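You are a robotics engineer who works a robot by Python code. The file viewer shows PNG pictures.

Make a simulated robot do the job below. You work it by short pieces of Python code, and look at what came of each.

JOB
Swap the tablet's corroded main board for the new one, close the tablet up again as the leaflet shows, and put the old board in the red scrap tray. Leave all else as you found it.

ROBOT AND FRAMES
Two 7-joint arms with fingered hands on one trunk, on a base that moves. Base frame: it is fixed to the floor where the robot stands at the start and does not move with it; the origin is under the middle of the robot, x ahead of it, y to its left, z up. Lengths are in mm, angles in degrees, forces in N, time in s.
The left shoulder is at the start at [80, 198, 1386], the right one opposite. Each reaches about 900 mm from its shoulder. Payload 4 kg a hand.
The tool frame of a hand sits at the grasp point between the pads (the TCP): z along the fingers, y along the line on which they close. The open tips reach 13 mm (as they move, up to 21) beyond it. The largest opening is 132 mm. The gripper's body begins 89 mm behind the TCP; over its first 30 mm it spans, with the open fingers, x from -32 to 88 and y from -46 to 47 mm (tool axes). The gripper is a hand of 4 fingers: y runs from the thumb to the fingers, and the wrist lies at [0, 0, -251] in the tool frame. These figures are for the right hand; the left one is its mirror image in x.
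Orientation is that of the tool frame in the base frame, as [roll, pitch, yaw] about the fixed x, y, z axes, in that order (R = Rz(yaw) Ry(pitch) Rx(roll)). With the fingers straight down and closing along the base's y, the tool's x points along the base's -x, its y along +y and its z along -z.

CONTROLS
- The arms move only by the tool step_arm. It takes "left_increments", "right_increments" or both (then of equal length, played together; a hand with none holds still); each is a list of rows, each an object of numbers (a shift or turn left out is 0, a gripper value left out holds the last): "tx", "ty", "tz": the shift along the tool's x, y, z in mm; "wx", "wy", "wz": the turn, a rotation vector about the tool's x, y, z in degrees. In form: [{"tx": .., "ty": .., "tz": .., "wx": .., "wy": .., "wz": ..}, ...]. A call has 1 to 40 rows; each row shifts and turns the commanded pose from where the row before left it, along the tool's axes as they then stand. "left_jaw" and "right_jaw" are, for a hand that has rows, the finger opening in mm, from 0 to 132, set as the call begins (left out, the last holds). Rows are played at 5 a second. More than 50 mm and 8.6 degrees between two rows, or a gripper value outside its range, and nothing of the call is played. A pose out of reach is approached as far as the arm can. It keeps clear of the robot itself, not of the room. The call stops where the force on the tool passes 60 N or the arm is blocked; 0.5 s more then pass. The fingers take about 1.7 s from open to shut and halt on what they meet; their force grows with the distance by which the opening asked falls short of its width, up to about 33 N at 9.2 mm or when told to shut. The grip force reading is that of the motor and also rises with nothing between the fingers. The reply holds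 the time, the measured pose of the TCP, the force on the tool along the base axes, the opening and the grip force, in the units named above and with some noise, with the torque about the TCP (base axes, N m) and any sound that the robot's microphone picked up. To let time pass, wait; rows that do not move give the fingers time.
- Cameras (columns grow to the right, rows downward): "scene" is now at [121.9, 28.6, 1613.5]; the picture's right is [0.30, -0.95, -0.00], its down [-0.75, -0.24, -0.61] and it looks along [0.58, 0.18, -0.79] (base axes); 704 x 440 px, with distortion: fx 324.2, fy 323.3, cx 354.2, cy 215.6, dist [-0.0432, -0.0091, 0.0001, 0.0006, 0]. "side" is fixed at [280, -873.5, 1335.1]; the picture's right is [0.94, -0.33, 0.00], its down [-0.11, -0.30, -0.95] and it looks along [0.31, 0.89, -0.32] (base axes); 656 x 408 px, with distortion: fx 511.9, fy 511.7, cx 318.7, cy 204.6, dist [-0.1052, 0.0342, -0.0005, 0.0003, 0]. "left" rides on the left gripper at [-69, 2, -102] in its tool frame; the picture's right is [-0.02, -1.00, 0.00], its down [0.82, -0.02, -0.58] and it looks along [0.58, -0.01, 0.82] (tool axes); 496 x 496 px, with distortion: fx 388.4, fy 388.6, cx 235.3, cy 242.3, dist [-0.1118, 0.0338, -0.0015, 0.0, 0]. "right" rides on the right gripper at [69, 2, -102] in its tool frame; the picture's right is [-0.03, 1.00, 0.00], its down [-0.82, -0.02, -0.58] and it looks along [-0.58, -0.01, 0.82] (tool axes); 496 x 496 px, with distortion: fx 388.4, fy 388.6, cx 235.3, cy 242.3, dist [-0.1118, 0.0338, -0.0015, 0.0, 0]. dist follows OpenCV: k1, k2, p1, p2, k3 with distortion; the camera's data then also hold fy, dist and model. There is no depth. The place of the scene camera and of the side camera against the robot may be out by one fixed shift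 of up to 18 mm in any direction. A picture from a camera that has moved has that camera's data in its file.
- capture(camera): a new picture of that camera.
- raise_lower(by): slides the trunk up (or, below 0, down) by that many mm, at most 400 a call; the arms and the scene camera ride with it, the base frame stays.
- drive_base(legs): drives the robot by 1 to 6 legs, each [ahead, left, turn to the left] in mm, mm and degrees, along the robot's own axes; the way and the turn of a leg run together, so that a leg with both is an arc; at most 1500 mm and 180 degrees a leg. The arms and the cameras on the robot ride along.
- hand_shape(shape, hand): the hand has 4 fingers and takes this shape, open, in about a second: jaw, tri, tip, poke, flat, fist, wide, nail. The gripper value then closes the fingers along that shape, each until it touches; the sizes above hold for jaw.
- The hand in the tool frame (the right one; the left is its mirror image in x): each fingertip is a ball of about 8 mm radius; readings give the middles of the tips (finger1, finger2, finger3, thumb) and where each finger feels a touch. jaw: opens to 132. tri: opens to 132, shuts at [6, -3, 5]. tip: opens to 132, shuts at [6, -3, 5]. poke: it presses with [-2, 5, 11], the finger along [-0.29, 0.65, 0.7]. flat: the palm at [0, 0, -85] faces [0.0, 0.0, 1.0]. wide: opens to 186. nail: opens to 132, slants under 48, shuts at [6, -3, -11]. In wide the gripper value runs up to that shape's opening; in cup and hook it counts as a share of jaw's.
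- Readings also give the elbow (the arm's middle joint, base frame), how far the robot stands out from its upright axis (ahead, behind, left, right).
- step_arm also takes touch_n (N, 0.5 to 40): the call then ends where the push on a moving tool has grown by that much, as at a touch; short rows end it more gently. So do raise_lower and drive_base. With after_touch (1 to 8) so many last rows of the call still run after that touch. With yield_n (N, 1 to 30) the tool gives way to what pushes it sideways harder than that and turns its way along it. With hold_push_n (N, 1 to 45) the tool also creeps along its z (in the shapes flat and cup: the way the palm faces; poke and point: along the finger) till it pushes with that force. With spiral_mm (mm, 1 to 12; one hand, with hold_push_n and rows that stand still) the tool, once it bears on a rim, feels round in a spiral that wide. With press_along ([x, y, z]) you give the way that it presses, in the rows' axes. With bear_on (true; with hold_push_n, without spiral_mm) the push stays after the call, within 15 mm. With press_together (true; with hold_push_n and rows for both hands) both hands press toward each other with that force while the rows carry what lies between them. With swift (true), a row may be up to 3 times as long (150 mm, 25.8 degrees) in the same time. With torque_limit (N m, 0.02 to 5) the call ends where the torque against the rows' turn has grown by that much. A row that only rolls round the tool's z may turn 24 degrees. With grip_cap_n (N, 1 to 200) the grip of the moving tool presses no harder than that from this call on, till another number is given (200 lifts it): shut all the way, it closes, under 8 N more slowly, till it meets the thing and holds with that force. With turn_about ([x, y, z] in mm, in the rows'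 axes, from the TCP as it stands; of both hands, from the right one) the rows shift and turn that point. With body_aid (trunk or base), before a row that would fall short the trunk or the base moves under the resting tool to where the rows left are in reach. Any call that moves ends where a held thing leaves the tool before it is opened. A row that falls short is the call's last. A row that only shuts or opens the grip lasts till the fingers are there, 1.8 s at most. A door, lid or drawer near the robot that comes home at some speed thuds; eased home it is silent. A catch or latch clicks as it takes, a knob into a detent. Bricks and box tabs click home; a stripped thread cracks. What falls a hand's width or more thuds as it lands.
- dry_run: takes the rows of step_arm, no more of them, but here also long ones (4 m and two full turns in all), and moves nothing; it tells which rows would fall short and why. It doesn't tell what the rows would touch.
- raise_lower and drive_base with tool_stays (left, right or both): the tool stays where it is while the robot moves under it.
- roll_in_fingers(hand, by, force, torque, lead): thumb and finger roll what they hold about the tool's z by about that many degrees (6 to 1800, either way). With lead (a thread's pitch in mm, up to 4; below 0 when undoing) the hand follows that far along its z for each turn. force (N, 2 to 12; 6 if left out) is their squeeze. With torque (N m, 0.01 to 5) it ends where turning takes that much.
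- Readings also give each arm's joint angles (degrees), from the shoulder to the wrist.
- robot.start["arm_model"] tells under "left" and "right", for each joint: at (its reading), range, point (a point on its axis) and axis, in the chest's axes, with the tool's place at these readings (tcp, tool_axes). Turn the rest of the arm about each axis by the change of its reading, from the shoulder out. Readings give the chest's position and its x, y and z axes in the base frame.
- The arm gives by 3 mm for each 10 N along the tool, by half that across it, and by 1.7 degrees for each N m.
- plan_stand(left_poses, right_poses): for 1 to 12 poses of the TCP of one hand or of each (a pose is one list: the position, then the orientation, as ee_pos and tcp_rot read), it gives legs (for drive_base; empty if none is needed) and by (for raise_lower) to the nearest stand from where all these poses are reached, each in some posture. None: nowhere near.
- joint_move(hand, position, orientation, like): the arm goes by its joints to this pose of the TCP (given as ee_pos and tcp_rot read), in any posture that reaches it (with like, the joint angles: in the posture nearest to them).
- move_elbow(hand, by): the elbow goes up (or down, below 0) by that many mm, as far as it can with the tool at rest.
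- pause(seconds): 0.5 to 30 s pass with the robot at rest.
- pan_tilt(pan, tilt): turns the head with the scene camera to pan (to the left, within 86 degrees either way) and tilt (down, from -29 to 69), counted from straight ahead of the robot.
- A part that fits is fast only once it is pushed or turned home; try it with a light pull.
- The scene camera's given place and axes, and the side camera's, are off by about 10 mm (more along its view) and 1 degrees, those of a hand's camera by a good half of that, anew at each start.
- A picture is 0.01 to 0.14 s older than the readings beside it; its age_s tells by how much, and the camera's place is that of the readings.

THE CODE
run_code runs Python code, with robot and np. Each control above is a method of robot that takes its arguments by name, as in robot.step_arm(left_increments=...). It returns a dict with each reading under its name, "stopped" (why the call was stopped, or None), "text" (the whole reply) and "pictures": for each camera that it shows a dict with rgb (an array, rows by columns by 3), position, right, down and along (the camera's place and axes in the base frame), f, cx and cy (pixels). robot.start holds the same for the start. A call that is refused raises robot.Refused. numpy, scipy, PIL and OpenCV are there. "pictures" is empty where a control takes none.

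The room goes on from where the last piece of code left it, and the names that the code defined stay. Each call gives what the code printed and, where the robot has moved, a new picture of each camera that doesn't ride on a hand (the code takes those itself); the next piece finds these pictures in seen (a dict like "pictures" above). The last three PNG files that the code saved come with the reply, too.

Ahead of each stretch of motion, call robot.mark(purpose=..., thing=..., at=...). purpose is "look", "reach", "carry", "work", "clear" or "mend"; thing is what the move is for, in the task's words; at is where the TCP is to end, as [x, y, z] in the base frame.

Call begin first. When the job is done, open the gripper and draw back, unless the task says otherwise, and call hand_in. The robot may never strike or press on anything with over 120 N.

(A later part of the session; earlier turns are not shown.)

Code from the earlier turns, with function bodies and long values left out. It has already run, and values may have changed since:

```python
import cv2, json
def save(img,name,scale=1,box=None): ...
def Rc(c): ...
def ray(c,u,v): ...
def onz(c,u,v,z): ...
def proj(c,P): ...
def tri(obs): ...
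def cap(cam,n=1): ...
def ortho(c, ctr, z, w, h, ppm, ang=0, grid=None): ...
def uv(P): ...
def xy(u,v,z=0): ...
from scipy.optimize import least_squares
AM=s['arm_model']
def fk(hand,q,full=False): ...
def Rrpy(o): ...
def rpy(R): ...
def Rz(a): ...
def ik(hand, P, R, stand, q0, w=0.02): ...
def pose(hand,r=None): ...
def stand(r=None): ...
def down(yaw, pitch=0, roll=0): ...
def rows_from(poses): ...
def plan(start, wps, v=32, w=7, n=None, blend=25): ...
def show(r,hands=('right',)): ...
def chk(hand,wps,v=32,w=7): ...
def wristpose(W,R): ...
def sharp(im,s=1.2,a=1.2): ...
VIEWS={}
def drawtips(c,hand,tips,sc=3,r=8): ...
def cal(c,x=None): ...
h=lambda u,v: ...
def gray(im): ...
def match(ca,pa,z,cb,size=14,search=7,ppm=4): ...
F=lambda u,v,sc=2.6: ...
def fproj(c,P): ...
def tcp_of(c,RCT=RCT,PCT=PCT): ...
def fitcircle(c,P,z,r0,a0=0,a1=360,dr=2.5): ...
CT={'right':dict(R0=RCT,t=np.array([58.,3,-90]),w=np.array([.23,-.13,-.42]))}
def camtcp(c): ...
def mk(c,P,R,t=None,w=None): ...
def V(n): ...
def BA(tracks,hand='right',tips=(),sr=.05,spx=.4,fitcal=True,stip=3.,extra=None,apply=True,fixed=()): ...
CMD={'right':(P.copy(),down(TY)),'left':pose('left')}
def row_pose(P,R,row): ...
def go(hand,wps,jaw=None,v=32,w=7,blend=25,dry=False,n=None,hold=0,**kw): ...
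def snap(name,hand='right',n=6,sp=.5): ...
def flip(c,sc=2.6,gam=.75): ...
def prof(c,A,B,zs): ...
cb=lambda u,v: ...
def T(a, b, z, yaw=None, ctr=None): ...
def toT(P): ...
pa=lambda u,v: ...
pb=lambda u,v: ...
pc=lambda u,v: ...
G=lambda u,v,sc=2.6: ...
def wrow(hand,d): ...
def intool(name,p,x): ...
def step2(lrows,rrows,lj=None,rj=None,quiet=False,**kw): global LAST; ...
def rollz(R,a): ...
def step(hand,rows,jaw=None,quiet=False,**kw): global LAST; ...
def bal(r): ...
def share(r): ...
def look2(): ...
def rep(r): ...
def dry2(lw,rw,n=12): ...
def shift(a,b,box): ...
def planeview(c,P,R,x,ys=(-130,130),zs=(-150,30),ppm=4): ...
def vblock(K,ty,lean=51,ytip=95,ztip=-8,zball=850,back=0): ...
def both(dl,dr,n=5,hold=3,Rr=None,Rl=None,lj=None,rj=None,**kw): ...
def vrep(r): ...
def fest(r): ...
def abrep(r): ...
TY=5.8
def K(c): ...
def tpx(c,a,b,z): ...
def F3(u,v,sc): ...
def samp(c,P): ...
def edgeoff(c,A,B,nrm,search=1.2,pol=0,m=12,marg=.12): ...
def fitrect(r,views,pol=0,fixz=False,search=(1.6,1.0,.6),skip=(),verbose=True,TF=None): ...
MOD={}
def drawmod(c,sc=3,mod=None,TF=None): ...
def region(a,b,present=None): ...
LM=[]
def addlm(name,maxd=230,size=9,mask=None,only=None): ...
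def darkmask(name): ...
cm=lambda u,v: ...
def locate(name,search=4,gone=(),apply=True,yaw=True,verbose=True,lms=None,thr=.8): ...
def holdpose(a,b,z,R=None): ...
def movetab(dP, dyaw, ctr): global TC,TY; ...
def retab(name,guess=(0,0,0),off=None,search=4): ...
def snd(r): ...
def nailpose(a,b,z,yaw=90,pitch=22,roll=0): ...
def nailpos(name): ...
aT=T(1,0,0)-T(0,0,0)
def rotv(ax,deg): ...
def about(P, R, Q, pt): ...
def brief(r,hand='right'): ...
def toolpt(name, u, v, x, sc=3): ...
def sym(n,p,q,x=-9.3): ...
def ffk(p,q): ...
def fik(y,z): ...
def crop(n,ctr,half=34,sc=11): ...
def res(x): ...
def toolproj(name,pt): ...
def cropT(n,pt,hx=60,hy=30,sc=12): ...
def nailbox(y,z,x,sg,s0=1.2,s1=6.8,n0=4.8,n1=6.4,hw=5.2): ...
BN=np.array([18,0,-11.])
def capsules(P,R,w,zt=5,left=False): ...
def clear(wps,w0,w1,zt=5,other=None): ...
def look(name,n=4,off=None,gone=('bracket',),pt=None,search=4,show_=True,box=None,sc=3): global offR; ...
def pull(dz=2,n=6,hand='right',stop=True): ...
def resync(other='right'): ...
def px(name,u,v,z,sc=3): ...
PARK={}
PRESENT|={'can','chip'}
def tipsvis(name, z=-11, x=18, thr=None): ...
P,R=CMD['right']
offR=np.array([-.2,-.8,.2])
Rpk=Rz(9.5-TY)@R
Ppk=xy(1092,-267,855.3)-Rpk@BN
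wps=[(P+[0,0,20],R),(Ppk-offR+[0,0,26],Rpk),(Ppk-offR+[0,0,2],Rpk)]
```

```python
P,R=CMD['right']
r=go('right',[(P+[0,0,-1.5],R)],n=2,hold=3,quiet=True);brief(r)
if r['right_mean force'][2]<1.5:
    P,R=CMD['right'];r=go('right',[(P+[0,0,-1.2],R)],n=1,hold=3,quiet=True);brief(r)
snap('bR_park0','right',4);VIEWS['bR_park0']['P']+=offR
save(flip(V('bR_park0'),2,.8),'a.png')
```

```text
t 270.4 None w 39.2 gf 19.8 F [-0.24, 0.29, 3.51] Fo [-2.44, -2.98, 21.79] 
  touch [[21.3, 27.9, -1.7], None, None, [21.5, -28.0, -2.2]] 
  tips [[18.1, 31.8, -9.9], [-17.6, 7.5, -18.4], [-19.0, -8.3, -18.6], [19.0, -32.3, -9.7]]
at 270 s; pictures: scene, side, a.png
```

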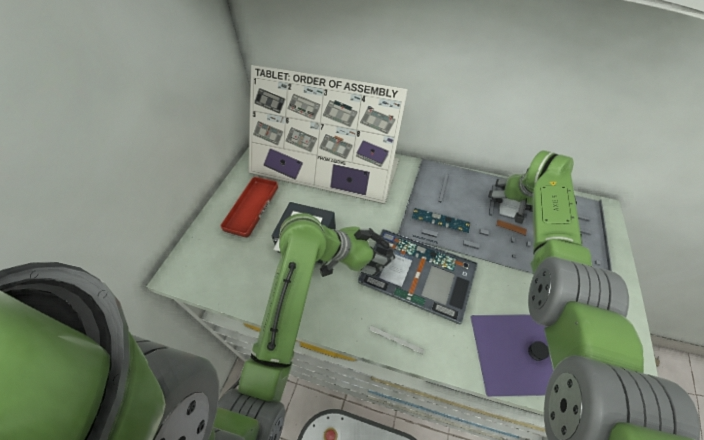

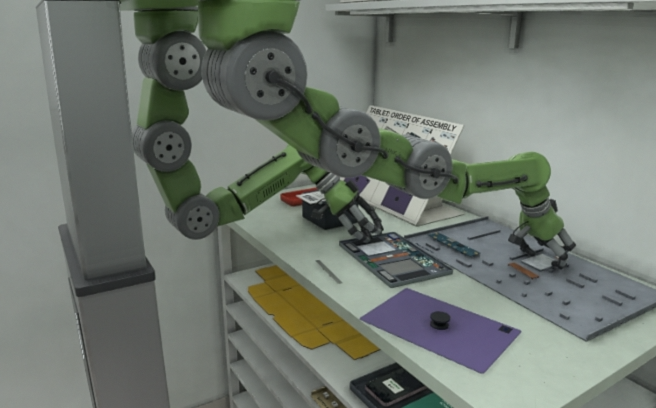

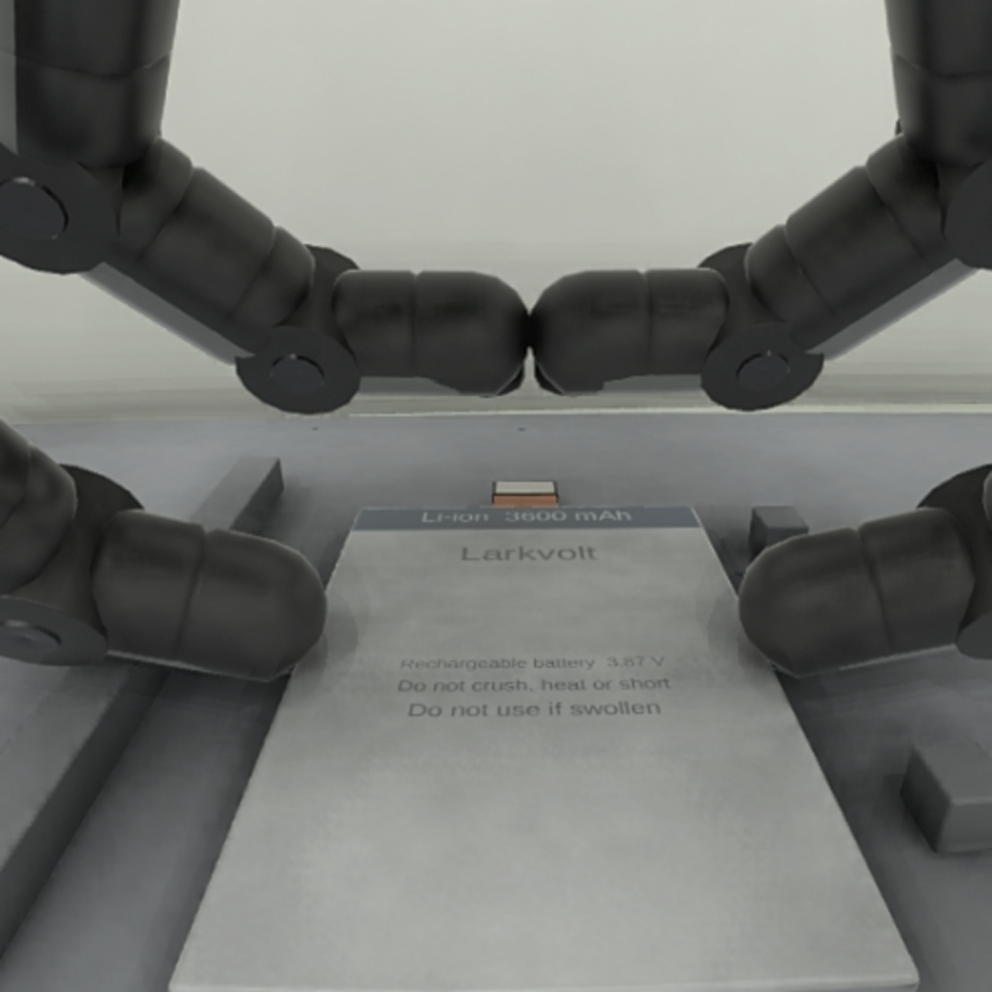

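```python
PARK['batR']=(CMD['right'][0].copy(),CMD['right'][1].copy())
BNL=np.array([-18,0,-11.]);BJL=np.array([-18,0,5.])
def dmin(A,B):return (np.linalg.norm(A[:,None,:3]-B[None,:,:3],axis=2)-A[:,None,3]-B[None,:,3]).min()
RLb=down(TY+180,-30);PLb=T(-52.4,-11,855.6)-RLb@BNL
for a,b,p in((72,-11,30),(66,-11,30),(72,-11,40),(66,-11,40),(60,-11,40)):
    Rh=down(TY+90,p);Ph_=T(a,b,853)-Rh@BN
    print(a,b,p,round(dmin(capsules(PLb,RLb,50,-10,True),capsules(Ph_,Rh,6,-11)),1),round(dmin(capsules(PLb+[0,0,35],RLb,132,5,True),capsules(Ph_+[0,0,12],Rh,6,-11)),1),capsules(Ph_,Rh,6,-11)[-3:,2]-18)
P,R=CMD['left']
lw=[(P+[0,0,35],R),(PLb+[0,0,38],RLb)]
go('left',lw,dry=True);go('left',lw+[(PLb,RLb),(PLb+[0,0,25],RLb),(xy(920,95,880)-RLb@BNL,RLb),(xy(920,95,852)-RLb@BNL,RLb)],dry=True)
```

```text
72 -11 30 17.6 0.5 [890.5  905.23 918.22]
66 -11 30 12.0 -5.0 [890.5  905.23 918.22]
72 -11 40 19.5 5.7 [872.67 885.69 897.18]
66 -11 40 13.9 0.5 [872.67 885.69 897.18]
60 -11 40 8.3 -4.0 [872.67 885.69 897.18]
10 rows: every row is in reach
17 rows: every row is in reach
at 270 s; pictures: scene, side
```

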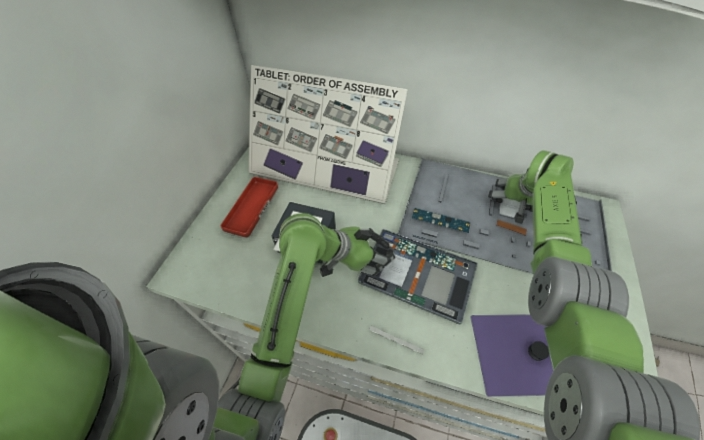

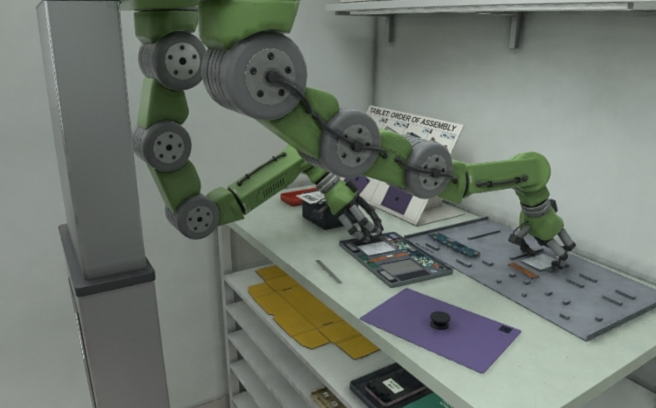

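```python
robot.mark(purpose='clear',thing='right battery',at=list(map(float,CMD['right'][0]+[0,0,30])))
P,R=CMD['right']
r=go('right',[(P+[0,0,3.],R)],n=3,hold=2,jaw=52,quiet=True);brief(r)
snap('bR_park','right',4);VIEWS['bR_park']['P']+=offR
save(flip(V('bR_park'),2,.8),'a.png')
```

```text
t 274.4 None w 51.5 gf 0.0 F [0.18, 0.07, 1.16] Fo [-2.51, -2.83, 21.33] 
  touch None 
  tips [[17.7, 34.3, -8.8], [-18.0, 34.4, -7.7], [-18.2, -34.0, -8.0], [18.1, -33.6, -7.5]]
at 274 s; pictures: scene, side, a.png
```

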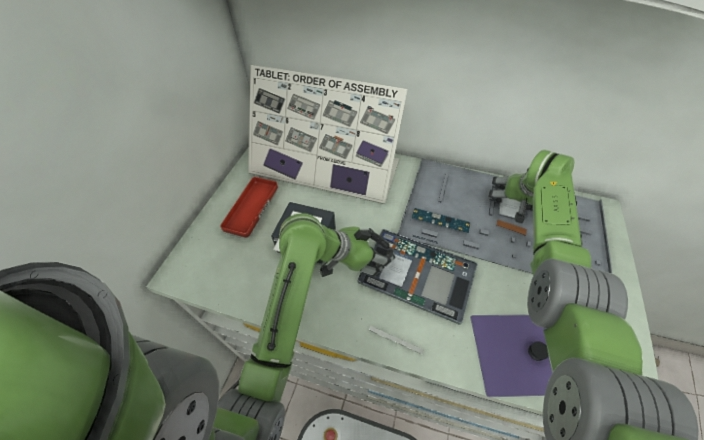

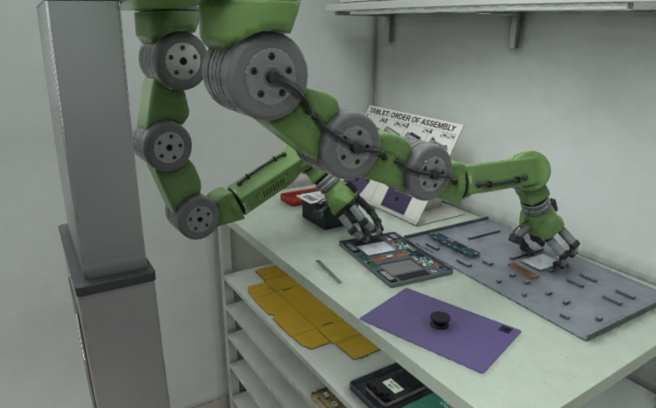

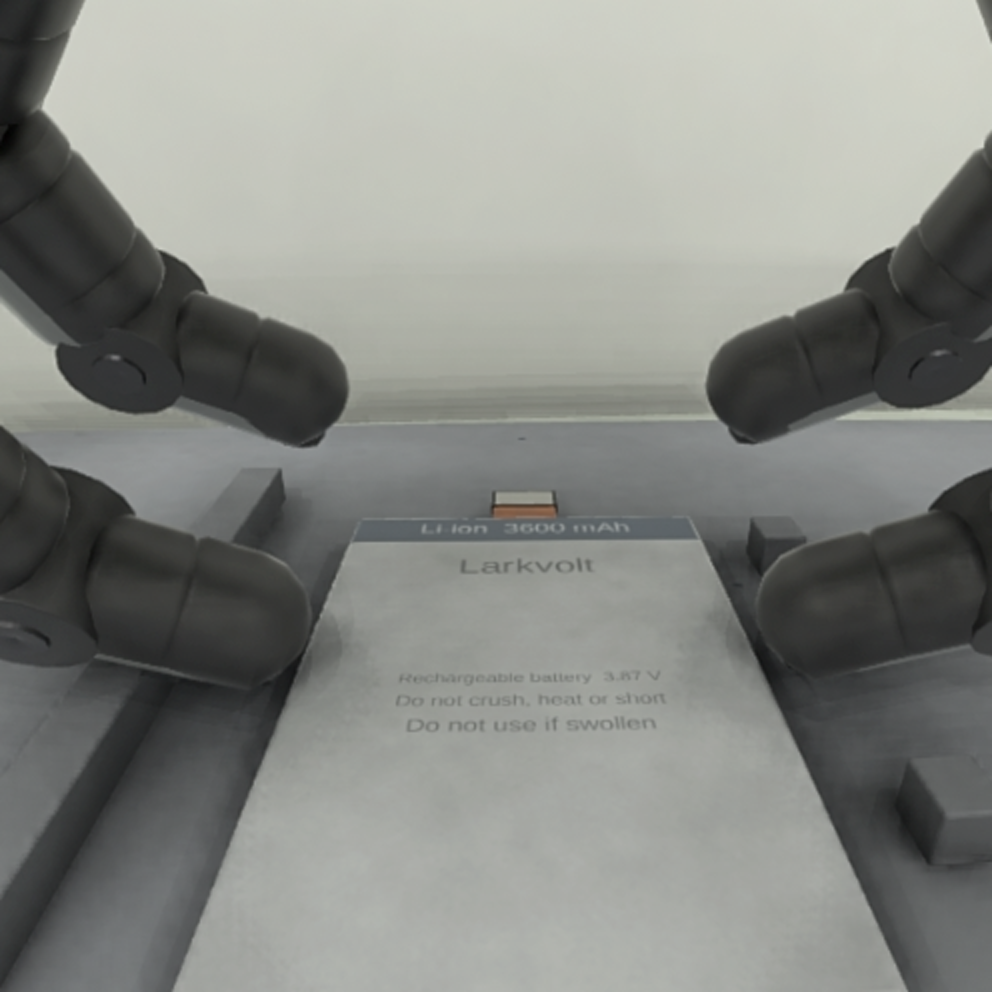

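```python
def go2(lw,rw,lj=None,rj=None,hold=0,v=32,w=7,blend=20,n=None,dry=False,**kw):
    N=n or max(len(plan(CMD['left'],lw,v,w))-1 if lw else 0,len(plan(CMD['right'],rw,v,w))-1 if rw else 0)
    lr=rows_from(plan(CMD['left'],lw or [CMD['left']],v,w,n=N,blend=blend))+[{'tz':0.}]*hold
    rr=rows_from(plan(CMD['right'],rw or [CMD['right']],v,w,n=N,blend=blend))+[{'tz':0.}]*hold
    if dry:
        t=robot.dry_run(left_increments=lr,right_increments=rr)['text'];print(N,'rows',t[:300]);return 'every row' in t
    return step2(lr,rr,lj,rj,quiet=True,**kw)
Rh=down(TY+90,35);PhR=T(68,-11,854)-Rh@BN
P,R=CMD['right'];rw=[(P+[0,0,28],R),(PhR+aT*22+[0,0,24],Rh)]
P,R=CMD['left'];lw=[(P+[0,0,32],R),(PLb+[0,0,38],RLb)]
robot.mark(purpose='reach',thing='left battery',at=list(map(float,PLb)))
if go2(lw,rw,dry=True):
    r=go2(lw,rw);brief(r)
    r=robot.hand_shape(shape='nail',hand='left');LAST=r
    o=look('p1',n=8,pt=BN,gone=())
    snap('L1','left',10);save(VIEWS['L1']['rgb'][::-1,::-1].copy(),'b.png',3)
```

```text
16 rows right hand would fall short: row 7, 9, 10, 11, 12, 14 (row 7: joint 5 at its end (1 is at the shoulder); short by 15.0 mm and 4.0 degrees; another posture of the arm reaches the last pose; with body_aid the robot looks for a place from which the rows are in reach)
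left fingertips at the last pose, a
at 274 s; pictures: scene, side
```

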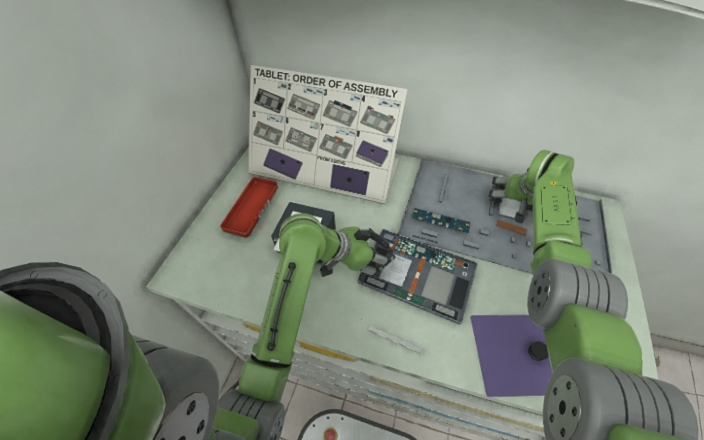

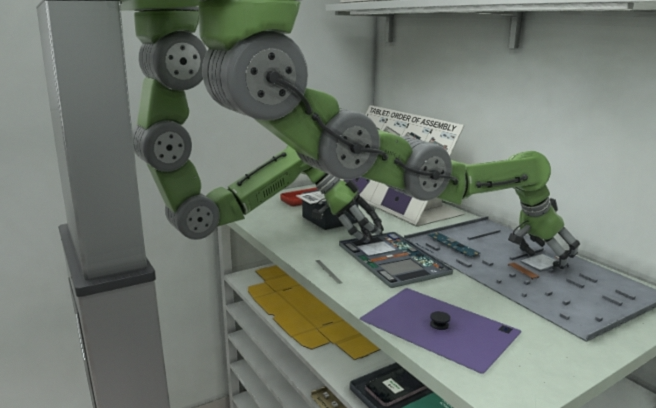

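```python
print(LAST['right_joint angles'],AM['right']['range'])
P,R=CMD['right']
for pitch in(35,30):
  Rh=down(TY+90,pitch);PhR=T(68,-11,854)-Rh@BN;E=PhR+aT*22+[0,0,24]
  for f,yw,pp in((.5,TY+15,25),(.6,TY+30,20),(.4,TY+30,15)):
    rw=[(P+[0,0,28],R),((P+[0,0,28])*(1-f)+E*f,down(yw,pp)),(E,Rh)]
    print(pitch,f,end=' ');go('right',rw+[(PhR,Rh)],dry=True)
```

```text
[0.4, 51.4, 5.4, 31.6, 160.4, 68.6, 72.9] [[-107.0, 107.0], [-66.0, 124.0], [-26.0, 95.0], [2.0, 147.0], [-164.0, 164.0], [-164.0, 164.0], [-172.0, 172.0]]
35 0.5 21 rows: right hand would fall short: row 21 (row 21: joint 5 at its end (1 is at the shoulder); short by 11.0 mm and 0.0 degrees; another posture of the arm reaches the last pose; with body_aid the robot looks for a place from which the rows are in reach)
35 0.6 20 rows: right hand would fall short: row 20 (row 20: joint 5 at its end (1 is at the shoulder); short by 11.0 mm and 0.0 degrees; another posture of the arm reaches the last pose; with body_aid the robot looks for a place from which the rows are in reach)
35 0.4 18 rows: right hand would fall short: row 18 (row 18: joint 5 at its end (1 is at the shoulder); short by 11.0 mm and 0.0 degrees; another posture of the arm reaches the last pose; with body_aid the robot looks for a place from which the rows are in reach)
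30 0.5 21 rows: every row is in reach
30 0.6 20 rows: every row is in reach
30 0.4 18 rows: every row is in reach
at 274 s; pictures: scene, side
```

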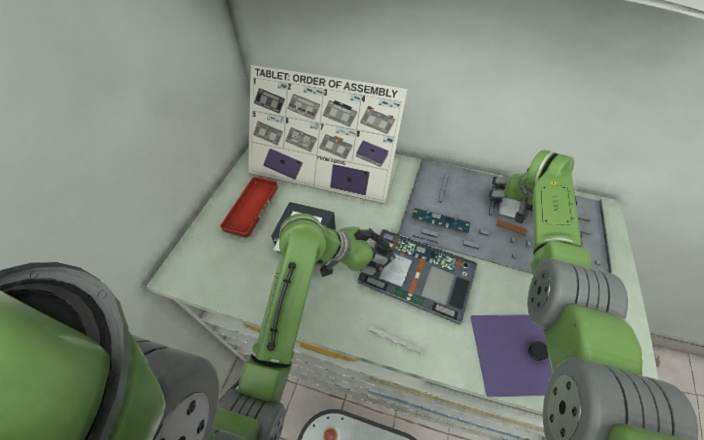

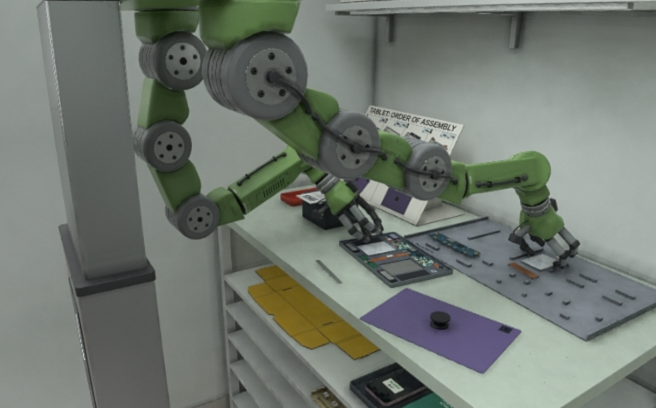

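```python
Rh=down(TY+84,28);PhR=T(70,-11,854)-Rh@BN;E=PhR+aT*24+[0,0,24]
print(dmin(capsules(PLb,RLb,50,-10,True),capsules(PhR,Rh,6,-11)),dmin(capsules(PLb+[0,0,38],RLb,132,5,True),capsules(E,Rh,52,-8)))
P,R=CMD['right'];rw=[(P+[0,0,28],R),((P+[0,0,28])*.6+E*.4,down(TY+28,18)),(E,Rh)]
robot.mark(purpose='reach',thing='left battery',at=list(map(float,PLb)))
if go2(lw,rw,dry=True):
    r=go2(lw,rw);brief(r)
    r=robot.hand_shape(shape='nail',hand='left');LAST=r
    o=look('p1',n=8,pt=BN,gone=())
    snap('L1','left',10);save(VIEWS['L1']['rgb'][::-1,::-1].copy(),'b.png',3)
```

```text
13.379277865720852 23.396762355974694
16 rows every row is in reach
left fingertips at the last pose, as now bent (base frame): [[806.0, 141.0, 881.0], [837.0, 143.0, 899.0], [835.0, 163.0, 899.0], [804.0, 161.0, 881.0]]
right fingertips at the last pose, as now bent (base frame): [[772.0, 7.0, 875.0], [773.0, 39.0, 892.0], [841.0, 37.0, 892.0]
t 278.1 None w 51.5 gf 0.0 F [0.1, 0.0, 0.1] Fo None 
  touch None 
  tips [[17.7, 34.3, -8.8], [-18.0, 34.4, -7.7], [-18.2, -34.0, -8.0], [18.1, -33.6, -7.5]]
locate p1 n 49 inl 43 med 0.54 TCP(T) [ 73.77  -9.18 877.36] vis-cmd [-0.32 -0.74  0.63] dyaw -0.06 sd [0.11 0.15 0.11 0.04]
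  point [ 94.7  -11.48 878.59]
at 279 s; pictures: scene, side, a.png, b.png
```

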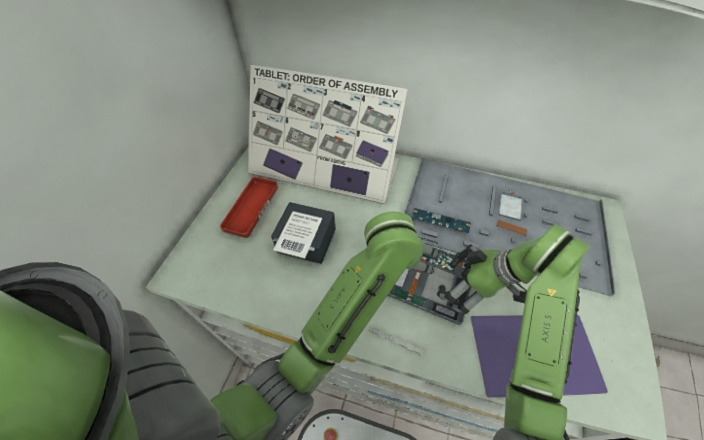

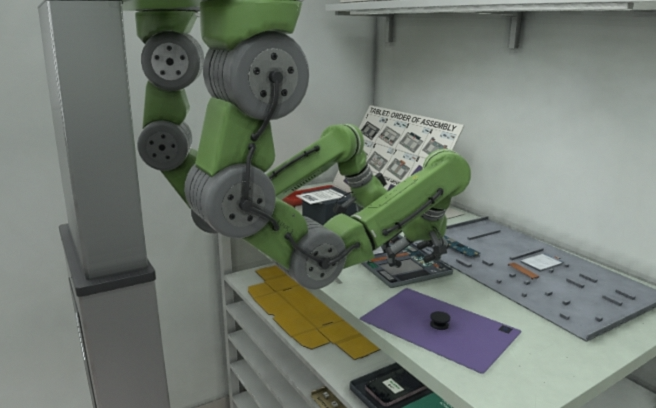

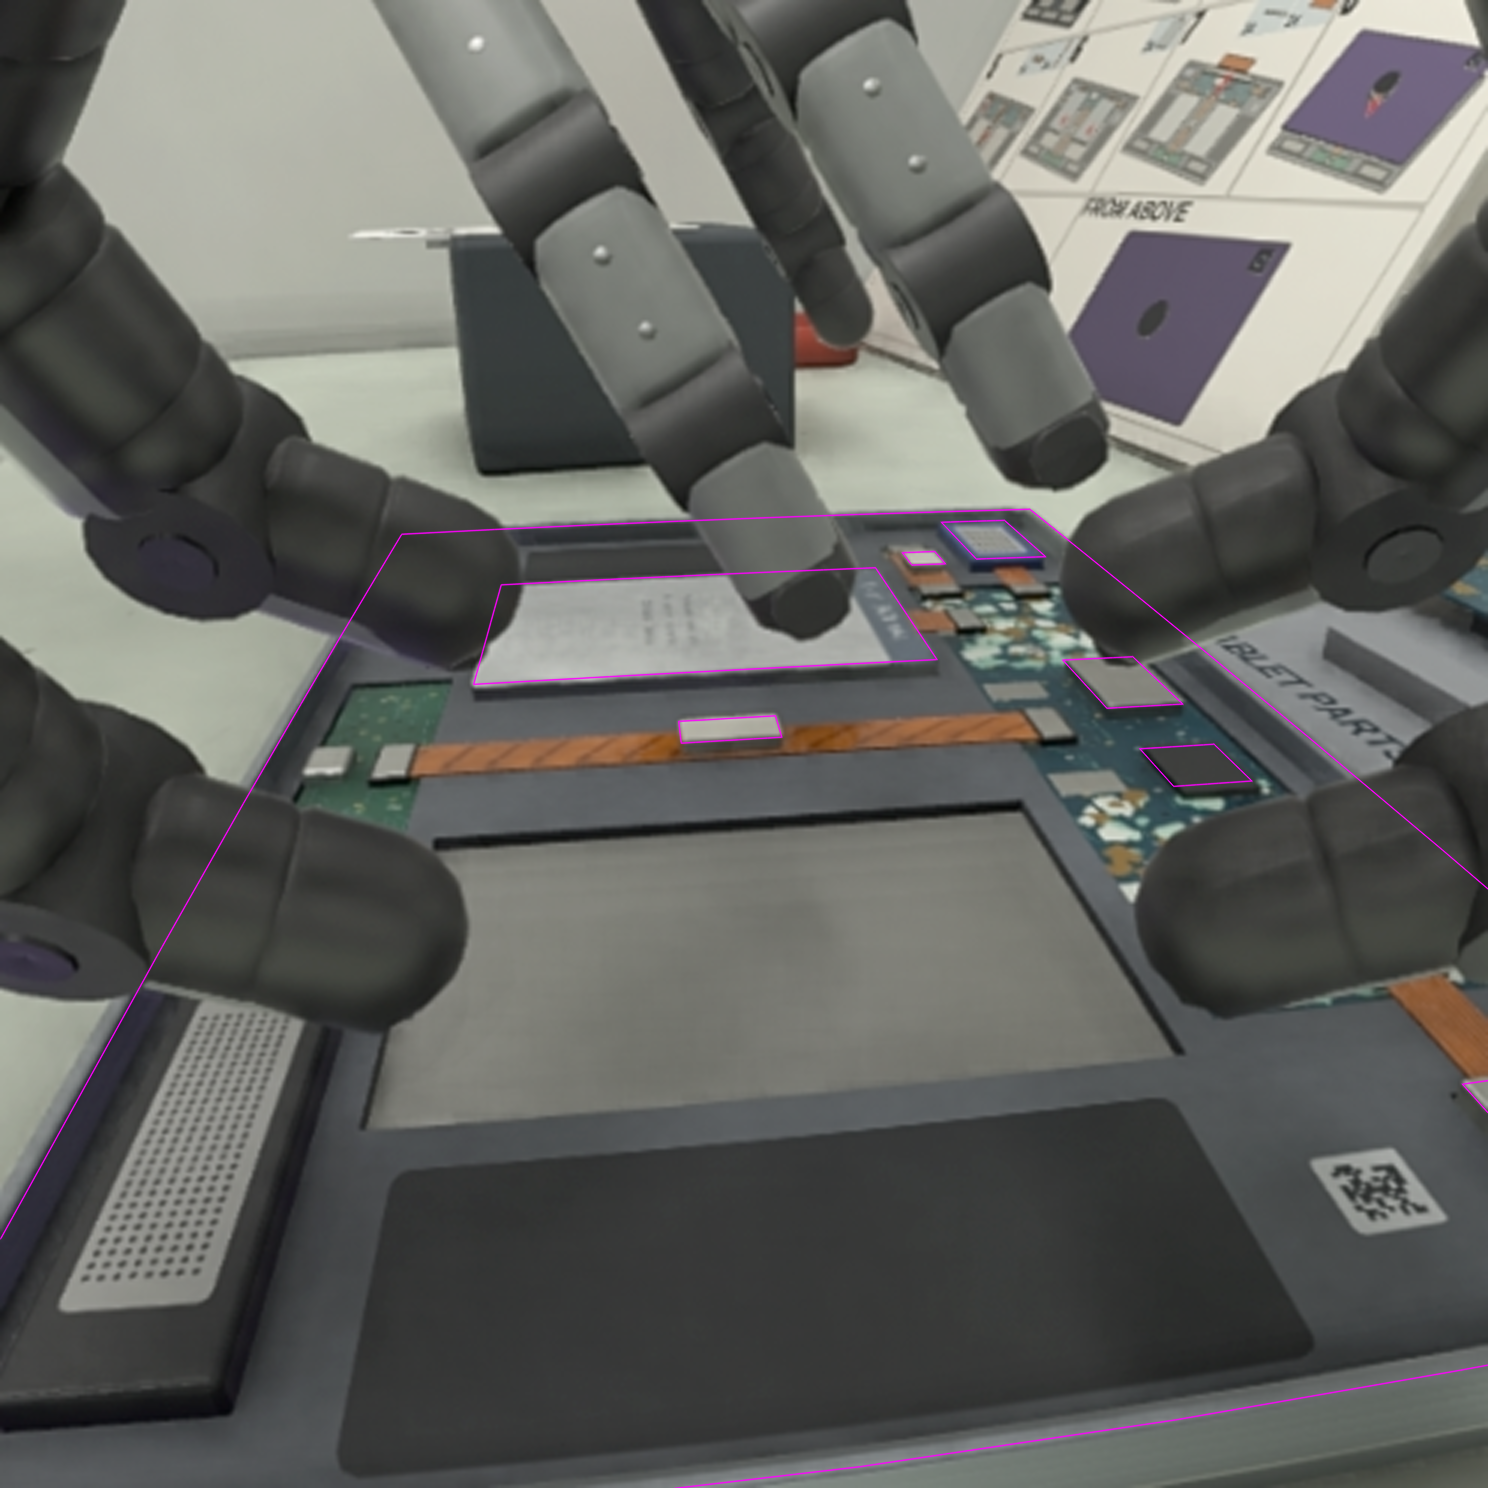

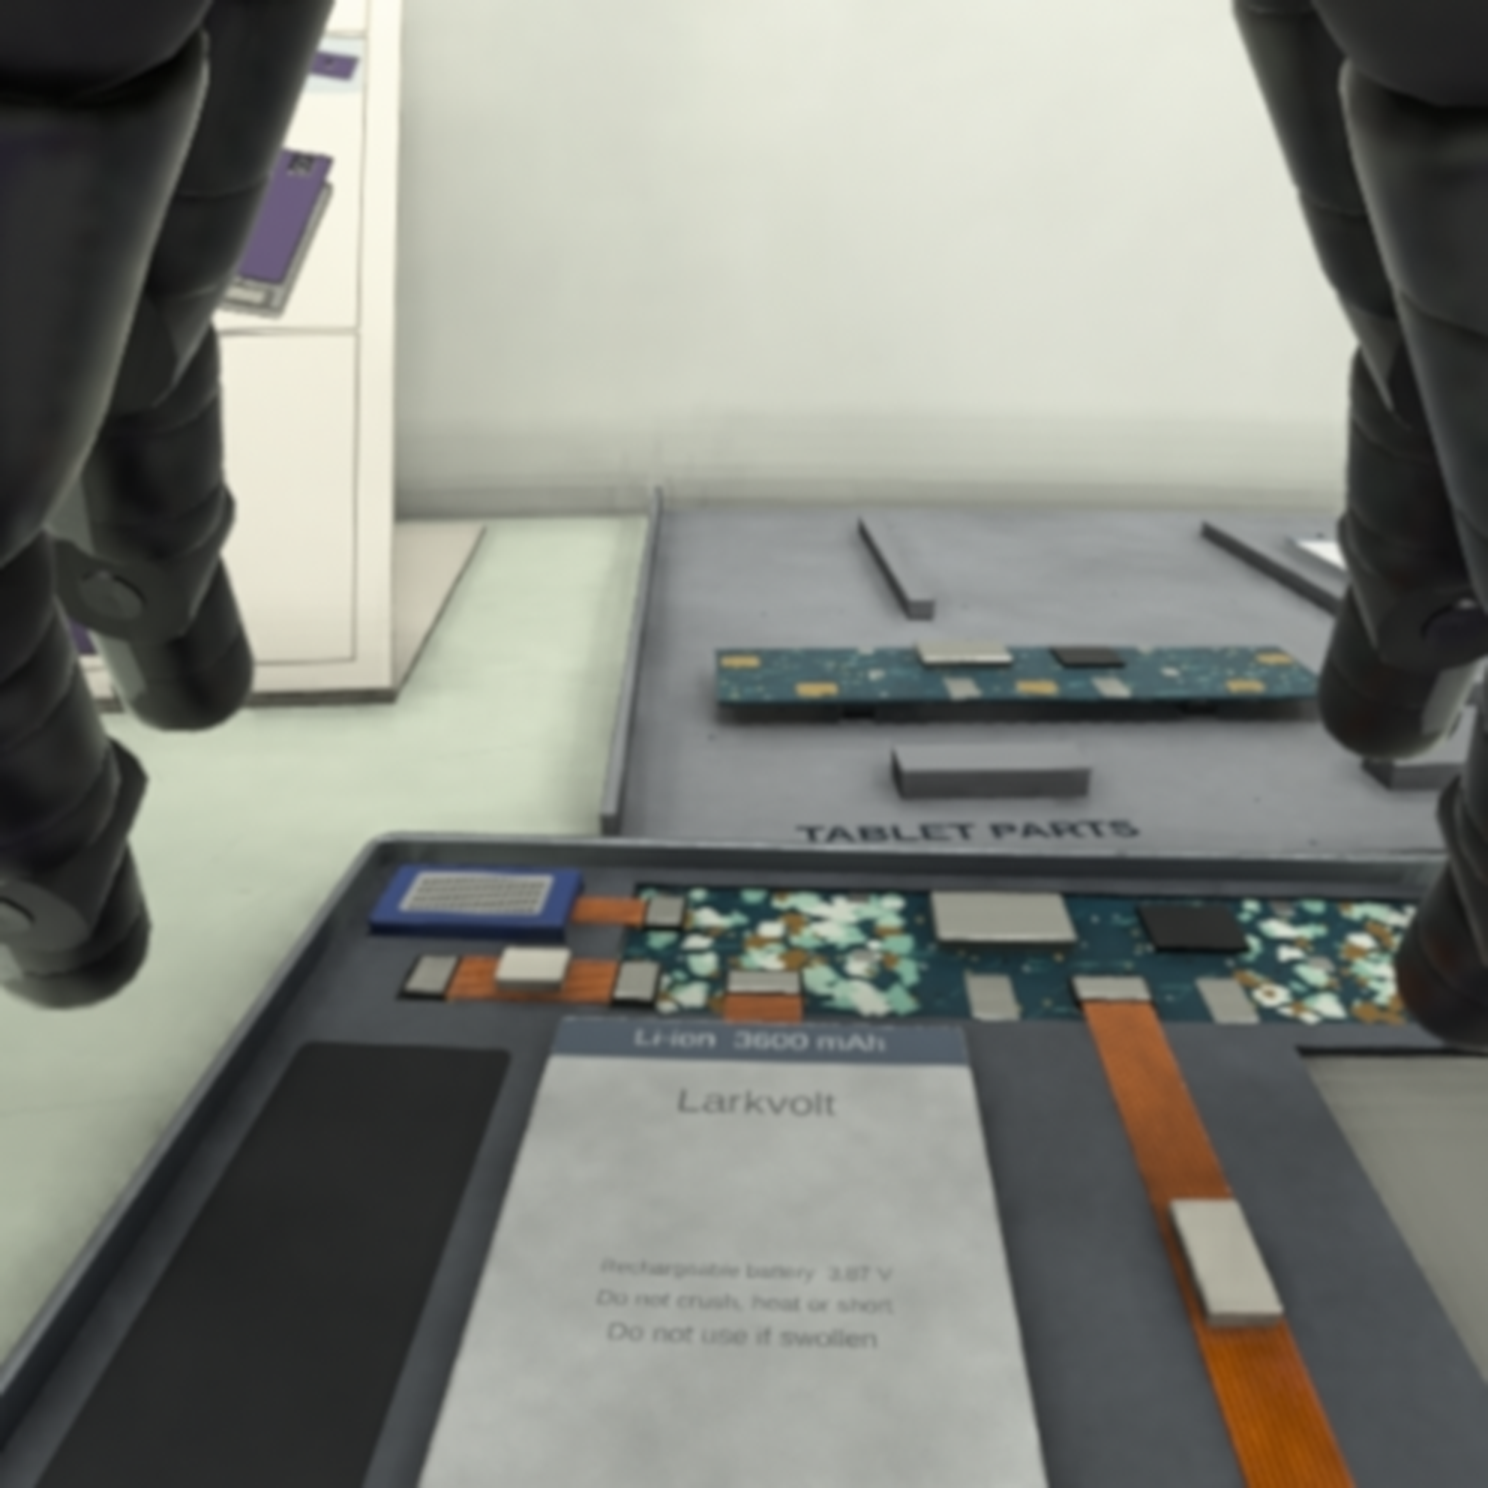

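```python
offR=o.copy()
print(CT)
def matches(c,search,gone=(),thr=.75,blur=1.3,tb=0):
    obs=[]
    for L in LM:
        if L['rg'] in gone or (L['rg'] in MOD or L['rg']=='board') and L['rg'] not in PRESENT:continue
        d=L['P']-c['position']
        if d@c['along']<30:continue
        p=fproj(c,L['P'])[0]
        if not(12<p[0]<483 and 12<p[1]<483):continue
        d0=L['P']-L['cam'];ang=np.degrees(np.arccos(d@d0/np.linalg.norm(d)/np.linalg.norm(d0)))
        if ang>(85 if L['pure'] else 22):continue
        S=cv2.GaussianBlur(gray(ortho(c,L['P'],L['P'][2],L['size']+2*search,L['size']+2*search,5,ang=TY)),(0,0),blur)
        tp=cv2.GaussianBlur(L['tp'],(0,0),tb) if tb else L['tp']
        m=cv2.matchTemplate(S,tp,cv2.TM_CCOEFF_NORMED);j,i=np.unravel_index(m.argmax(),m.shape)
        if m[j,i]<thr or not(0<i<m.shape[1]-1 and 0<j<m.shape[0]-1):continue
        a,b=m[j,i-1]-2*m[j,i]+m[j,i+1],m[j-1,i]-2*m[j,i]+m[j+1,i]
        if a>-.001 or b>-.001:continue
        di=i+(m[j,i-1]-m[j,i+1])/2/a-(m.shape[1]-1)/2;dj=j+(m[j-1,i]-m[j+1,i])/2/b-(m.shape[0]-1)/2
        obs.append((L['P'],fproj(c,L['P']+T(di/5,-dj/5,0)-T(0,0,0))[0]))
    return np.array([o[0] for o in obs]),np.array([o[1] for o in obs])
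v=VIEWS['L1'];print(v['P0'],camtcp(v)[0],pose('left')[0])
# coarse: hand-picked corners
pts=np.array([T(-116.3,55.3,849.1),T(-84.2,72.05,849.1),T(-116.3,72.05,849.1),T(-80.4,30.7,849.25),T(-24.5,30.7,849.25),T(-4.4,-17.4,849),T(3.7,-17.4,849),T(-26.1,69.6,847.2),T(-3.95,55.6,847.2)])
pix=495-((np.array([(371,921),(581,871),(396,867),(561,1018),(962,1026),(1211,1314),(1281,1315),(932,892),(1077,938)])+.5)/3-.5)
def fx(x,X):return fproj(mk(v,v['P0']+x[:3],v['R'],w=x[3:6]),X)
r_=least_squares(lambda x:np.r_[(fx(x,pts)-pix).ravel(),x[3:]*1.],np.zeros(6));x=r_.x;print(np.round(x,2),np.round(r_.fun,1))
for sr in(2.5,1.5,1.2):
    X,p=matches(mk(v,v['P0']+x[:3],v['R'],w=x[3:6]),sr,blur=.8,tb=1.2)
    r_=least_squares(lambda x:np.r_[(fx(x,X)-p).ravel(),(fx(x,pts)-pix).ravel()*.5,x[3:]*.3],x,loss='cauchy',f_scale=.5);x=r_.x
    e=np.linalg.norm(fx(x,X)-p,axis=1);print(len(X),(e<1).sum(),np.median(e),np.round(x,2),np.round(np.sqrt(np.diag(np.linalg.inv(r_.jac.T@r_.jac)))*.4,2))
XL1=x.copy()
```

```text
{'right': {'R0': array([[-0.03, -0.82, -0.58],
       [ 1.  , -0.02, -0.01],
       [-0.  , -0.58,  0.82]]), 't': array([ 59.72,   3.11, -90.2 ]), 'w': array([ 0.22, -0.01, -0.5 ])}, 'left': {'R0': array([[-0.03,  0.82,  0.58],
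       [-1.  , -0.02, -0.02],
       [-0.  , -0.58,  0.82]]), 't': array([ -69. ,    2. , -102.5]), 'w': array([0., 0., 0.])}}
[816.77 153.01 893.07] [817.37 152.43 893.12] [818.1 150.5 894.8]
[ 1.72 -3.76  1.72 -0.08  0.29  0.72] [ 0.7  0.5 -1.2  0.2 -1.8 -0.1  0.5 -0.3 -0.3  0.3  0.7 -0.5 -1.6  0.2
  2.   0.1  1.1 -0.2 -0.1  0.3  0.7]
45 40 0.3621354531202644 [ 0.38 -2.23  2.99  0.04 -0.08 -0.02] [0.15 0.34 0.36 0.1  0.1  0.05]
54 49 0.30873055112347314 [ 0.34 -2.16  3.09  0.05 -0.1  -0.04] [0.15 0.35 0.37 0.1  0.11 0.04]
54 50 0.3227700355026135 [ 0.34 -2.16  3.06  0.05 -0.11 -0.05] [0.15 0.35 0.37 0.1  0.11 0.04]
at 279 s; pictures: none, as the robot has not moved
```

```python
PhR=T(70,-11,854.4)-Rh@BN-offR
robot.mark(purpose='reach',thing='left battery',at=list(map(float,PLb)))
offL=np.array([.8,-2.,2.])
r=go2([(PLb-offL+[0,0,30],RLb),(PLb-offL+[0,0,14],RLb)],[(PhR+[0,0,10],Rh),(PhR+[0,0,-5],Rh)],lj=52,rj=6,n=12,hold=3);brief(r);brief(r,'left')
o=look('p2',n=6,pt=BN,gone=())
snap('L2','left',10);save(VIEWS['L2']['rgb'][::-1,::-1].copy(),'b.png',3)
```

```text
t 282.2 None w 6.0 gf 0.1 F [0.43, 1.01, 6.39] Fo [0.05, -0.08, 0.04] 
  touch [[22.9, 7.3, -4.4], None, None, [23.8, -5.4, -4.5]] 
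  tips [[17.6, 11.3, -11.1], [-17.3, 11.0, -11.6], [-18.1, -10.0, -10.8], [18.9, -10.6, -10.2]]
t 282.2 None w 51.6 gf 0.0 F [0.05, -0.08, 0.04] Fo [0.43, 1.01, 6.39] 
  touch None 
  tips [[-17.6, 34.1, -8.2], [18.3, 34.0, -7.0], [19.0, -34.0, -8.2], [-17.7, -33.9, -7.8]]
locate: only 1
locate: only 1
  point [ 69.99 -11.08 849.39]
at 282 s; pictures: scene, side, a.png, b.png
```

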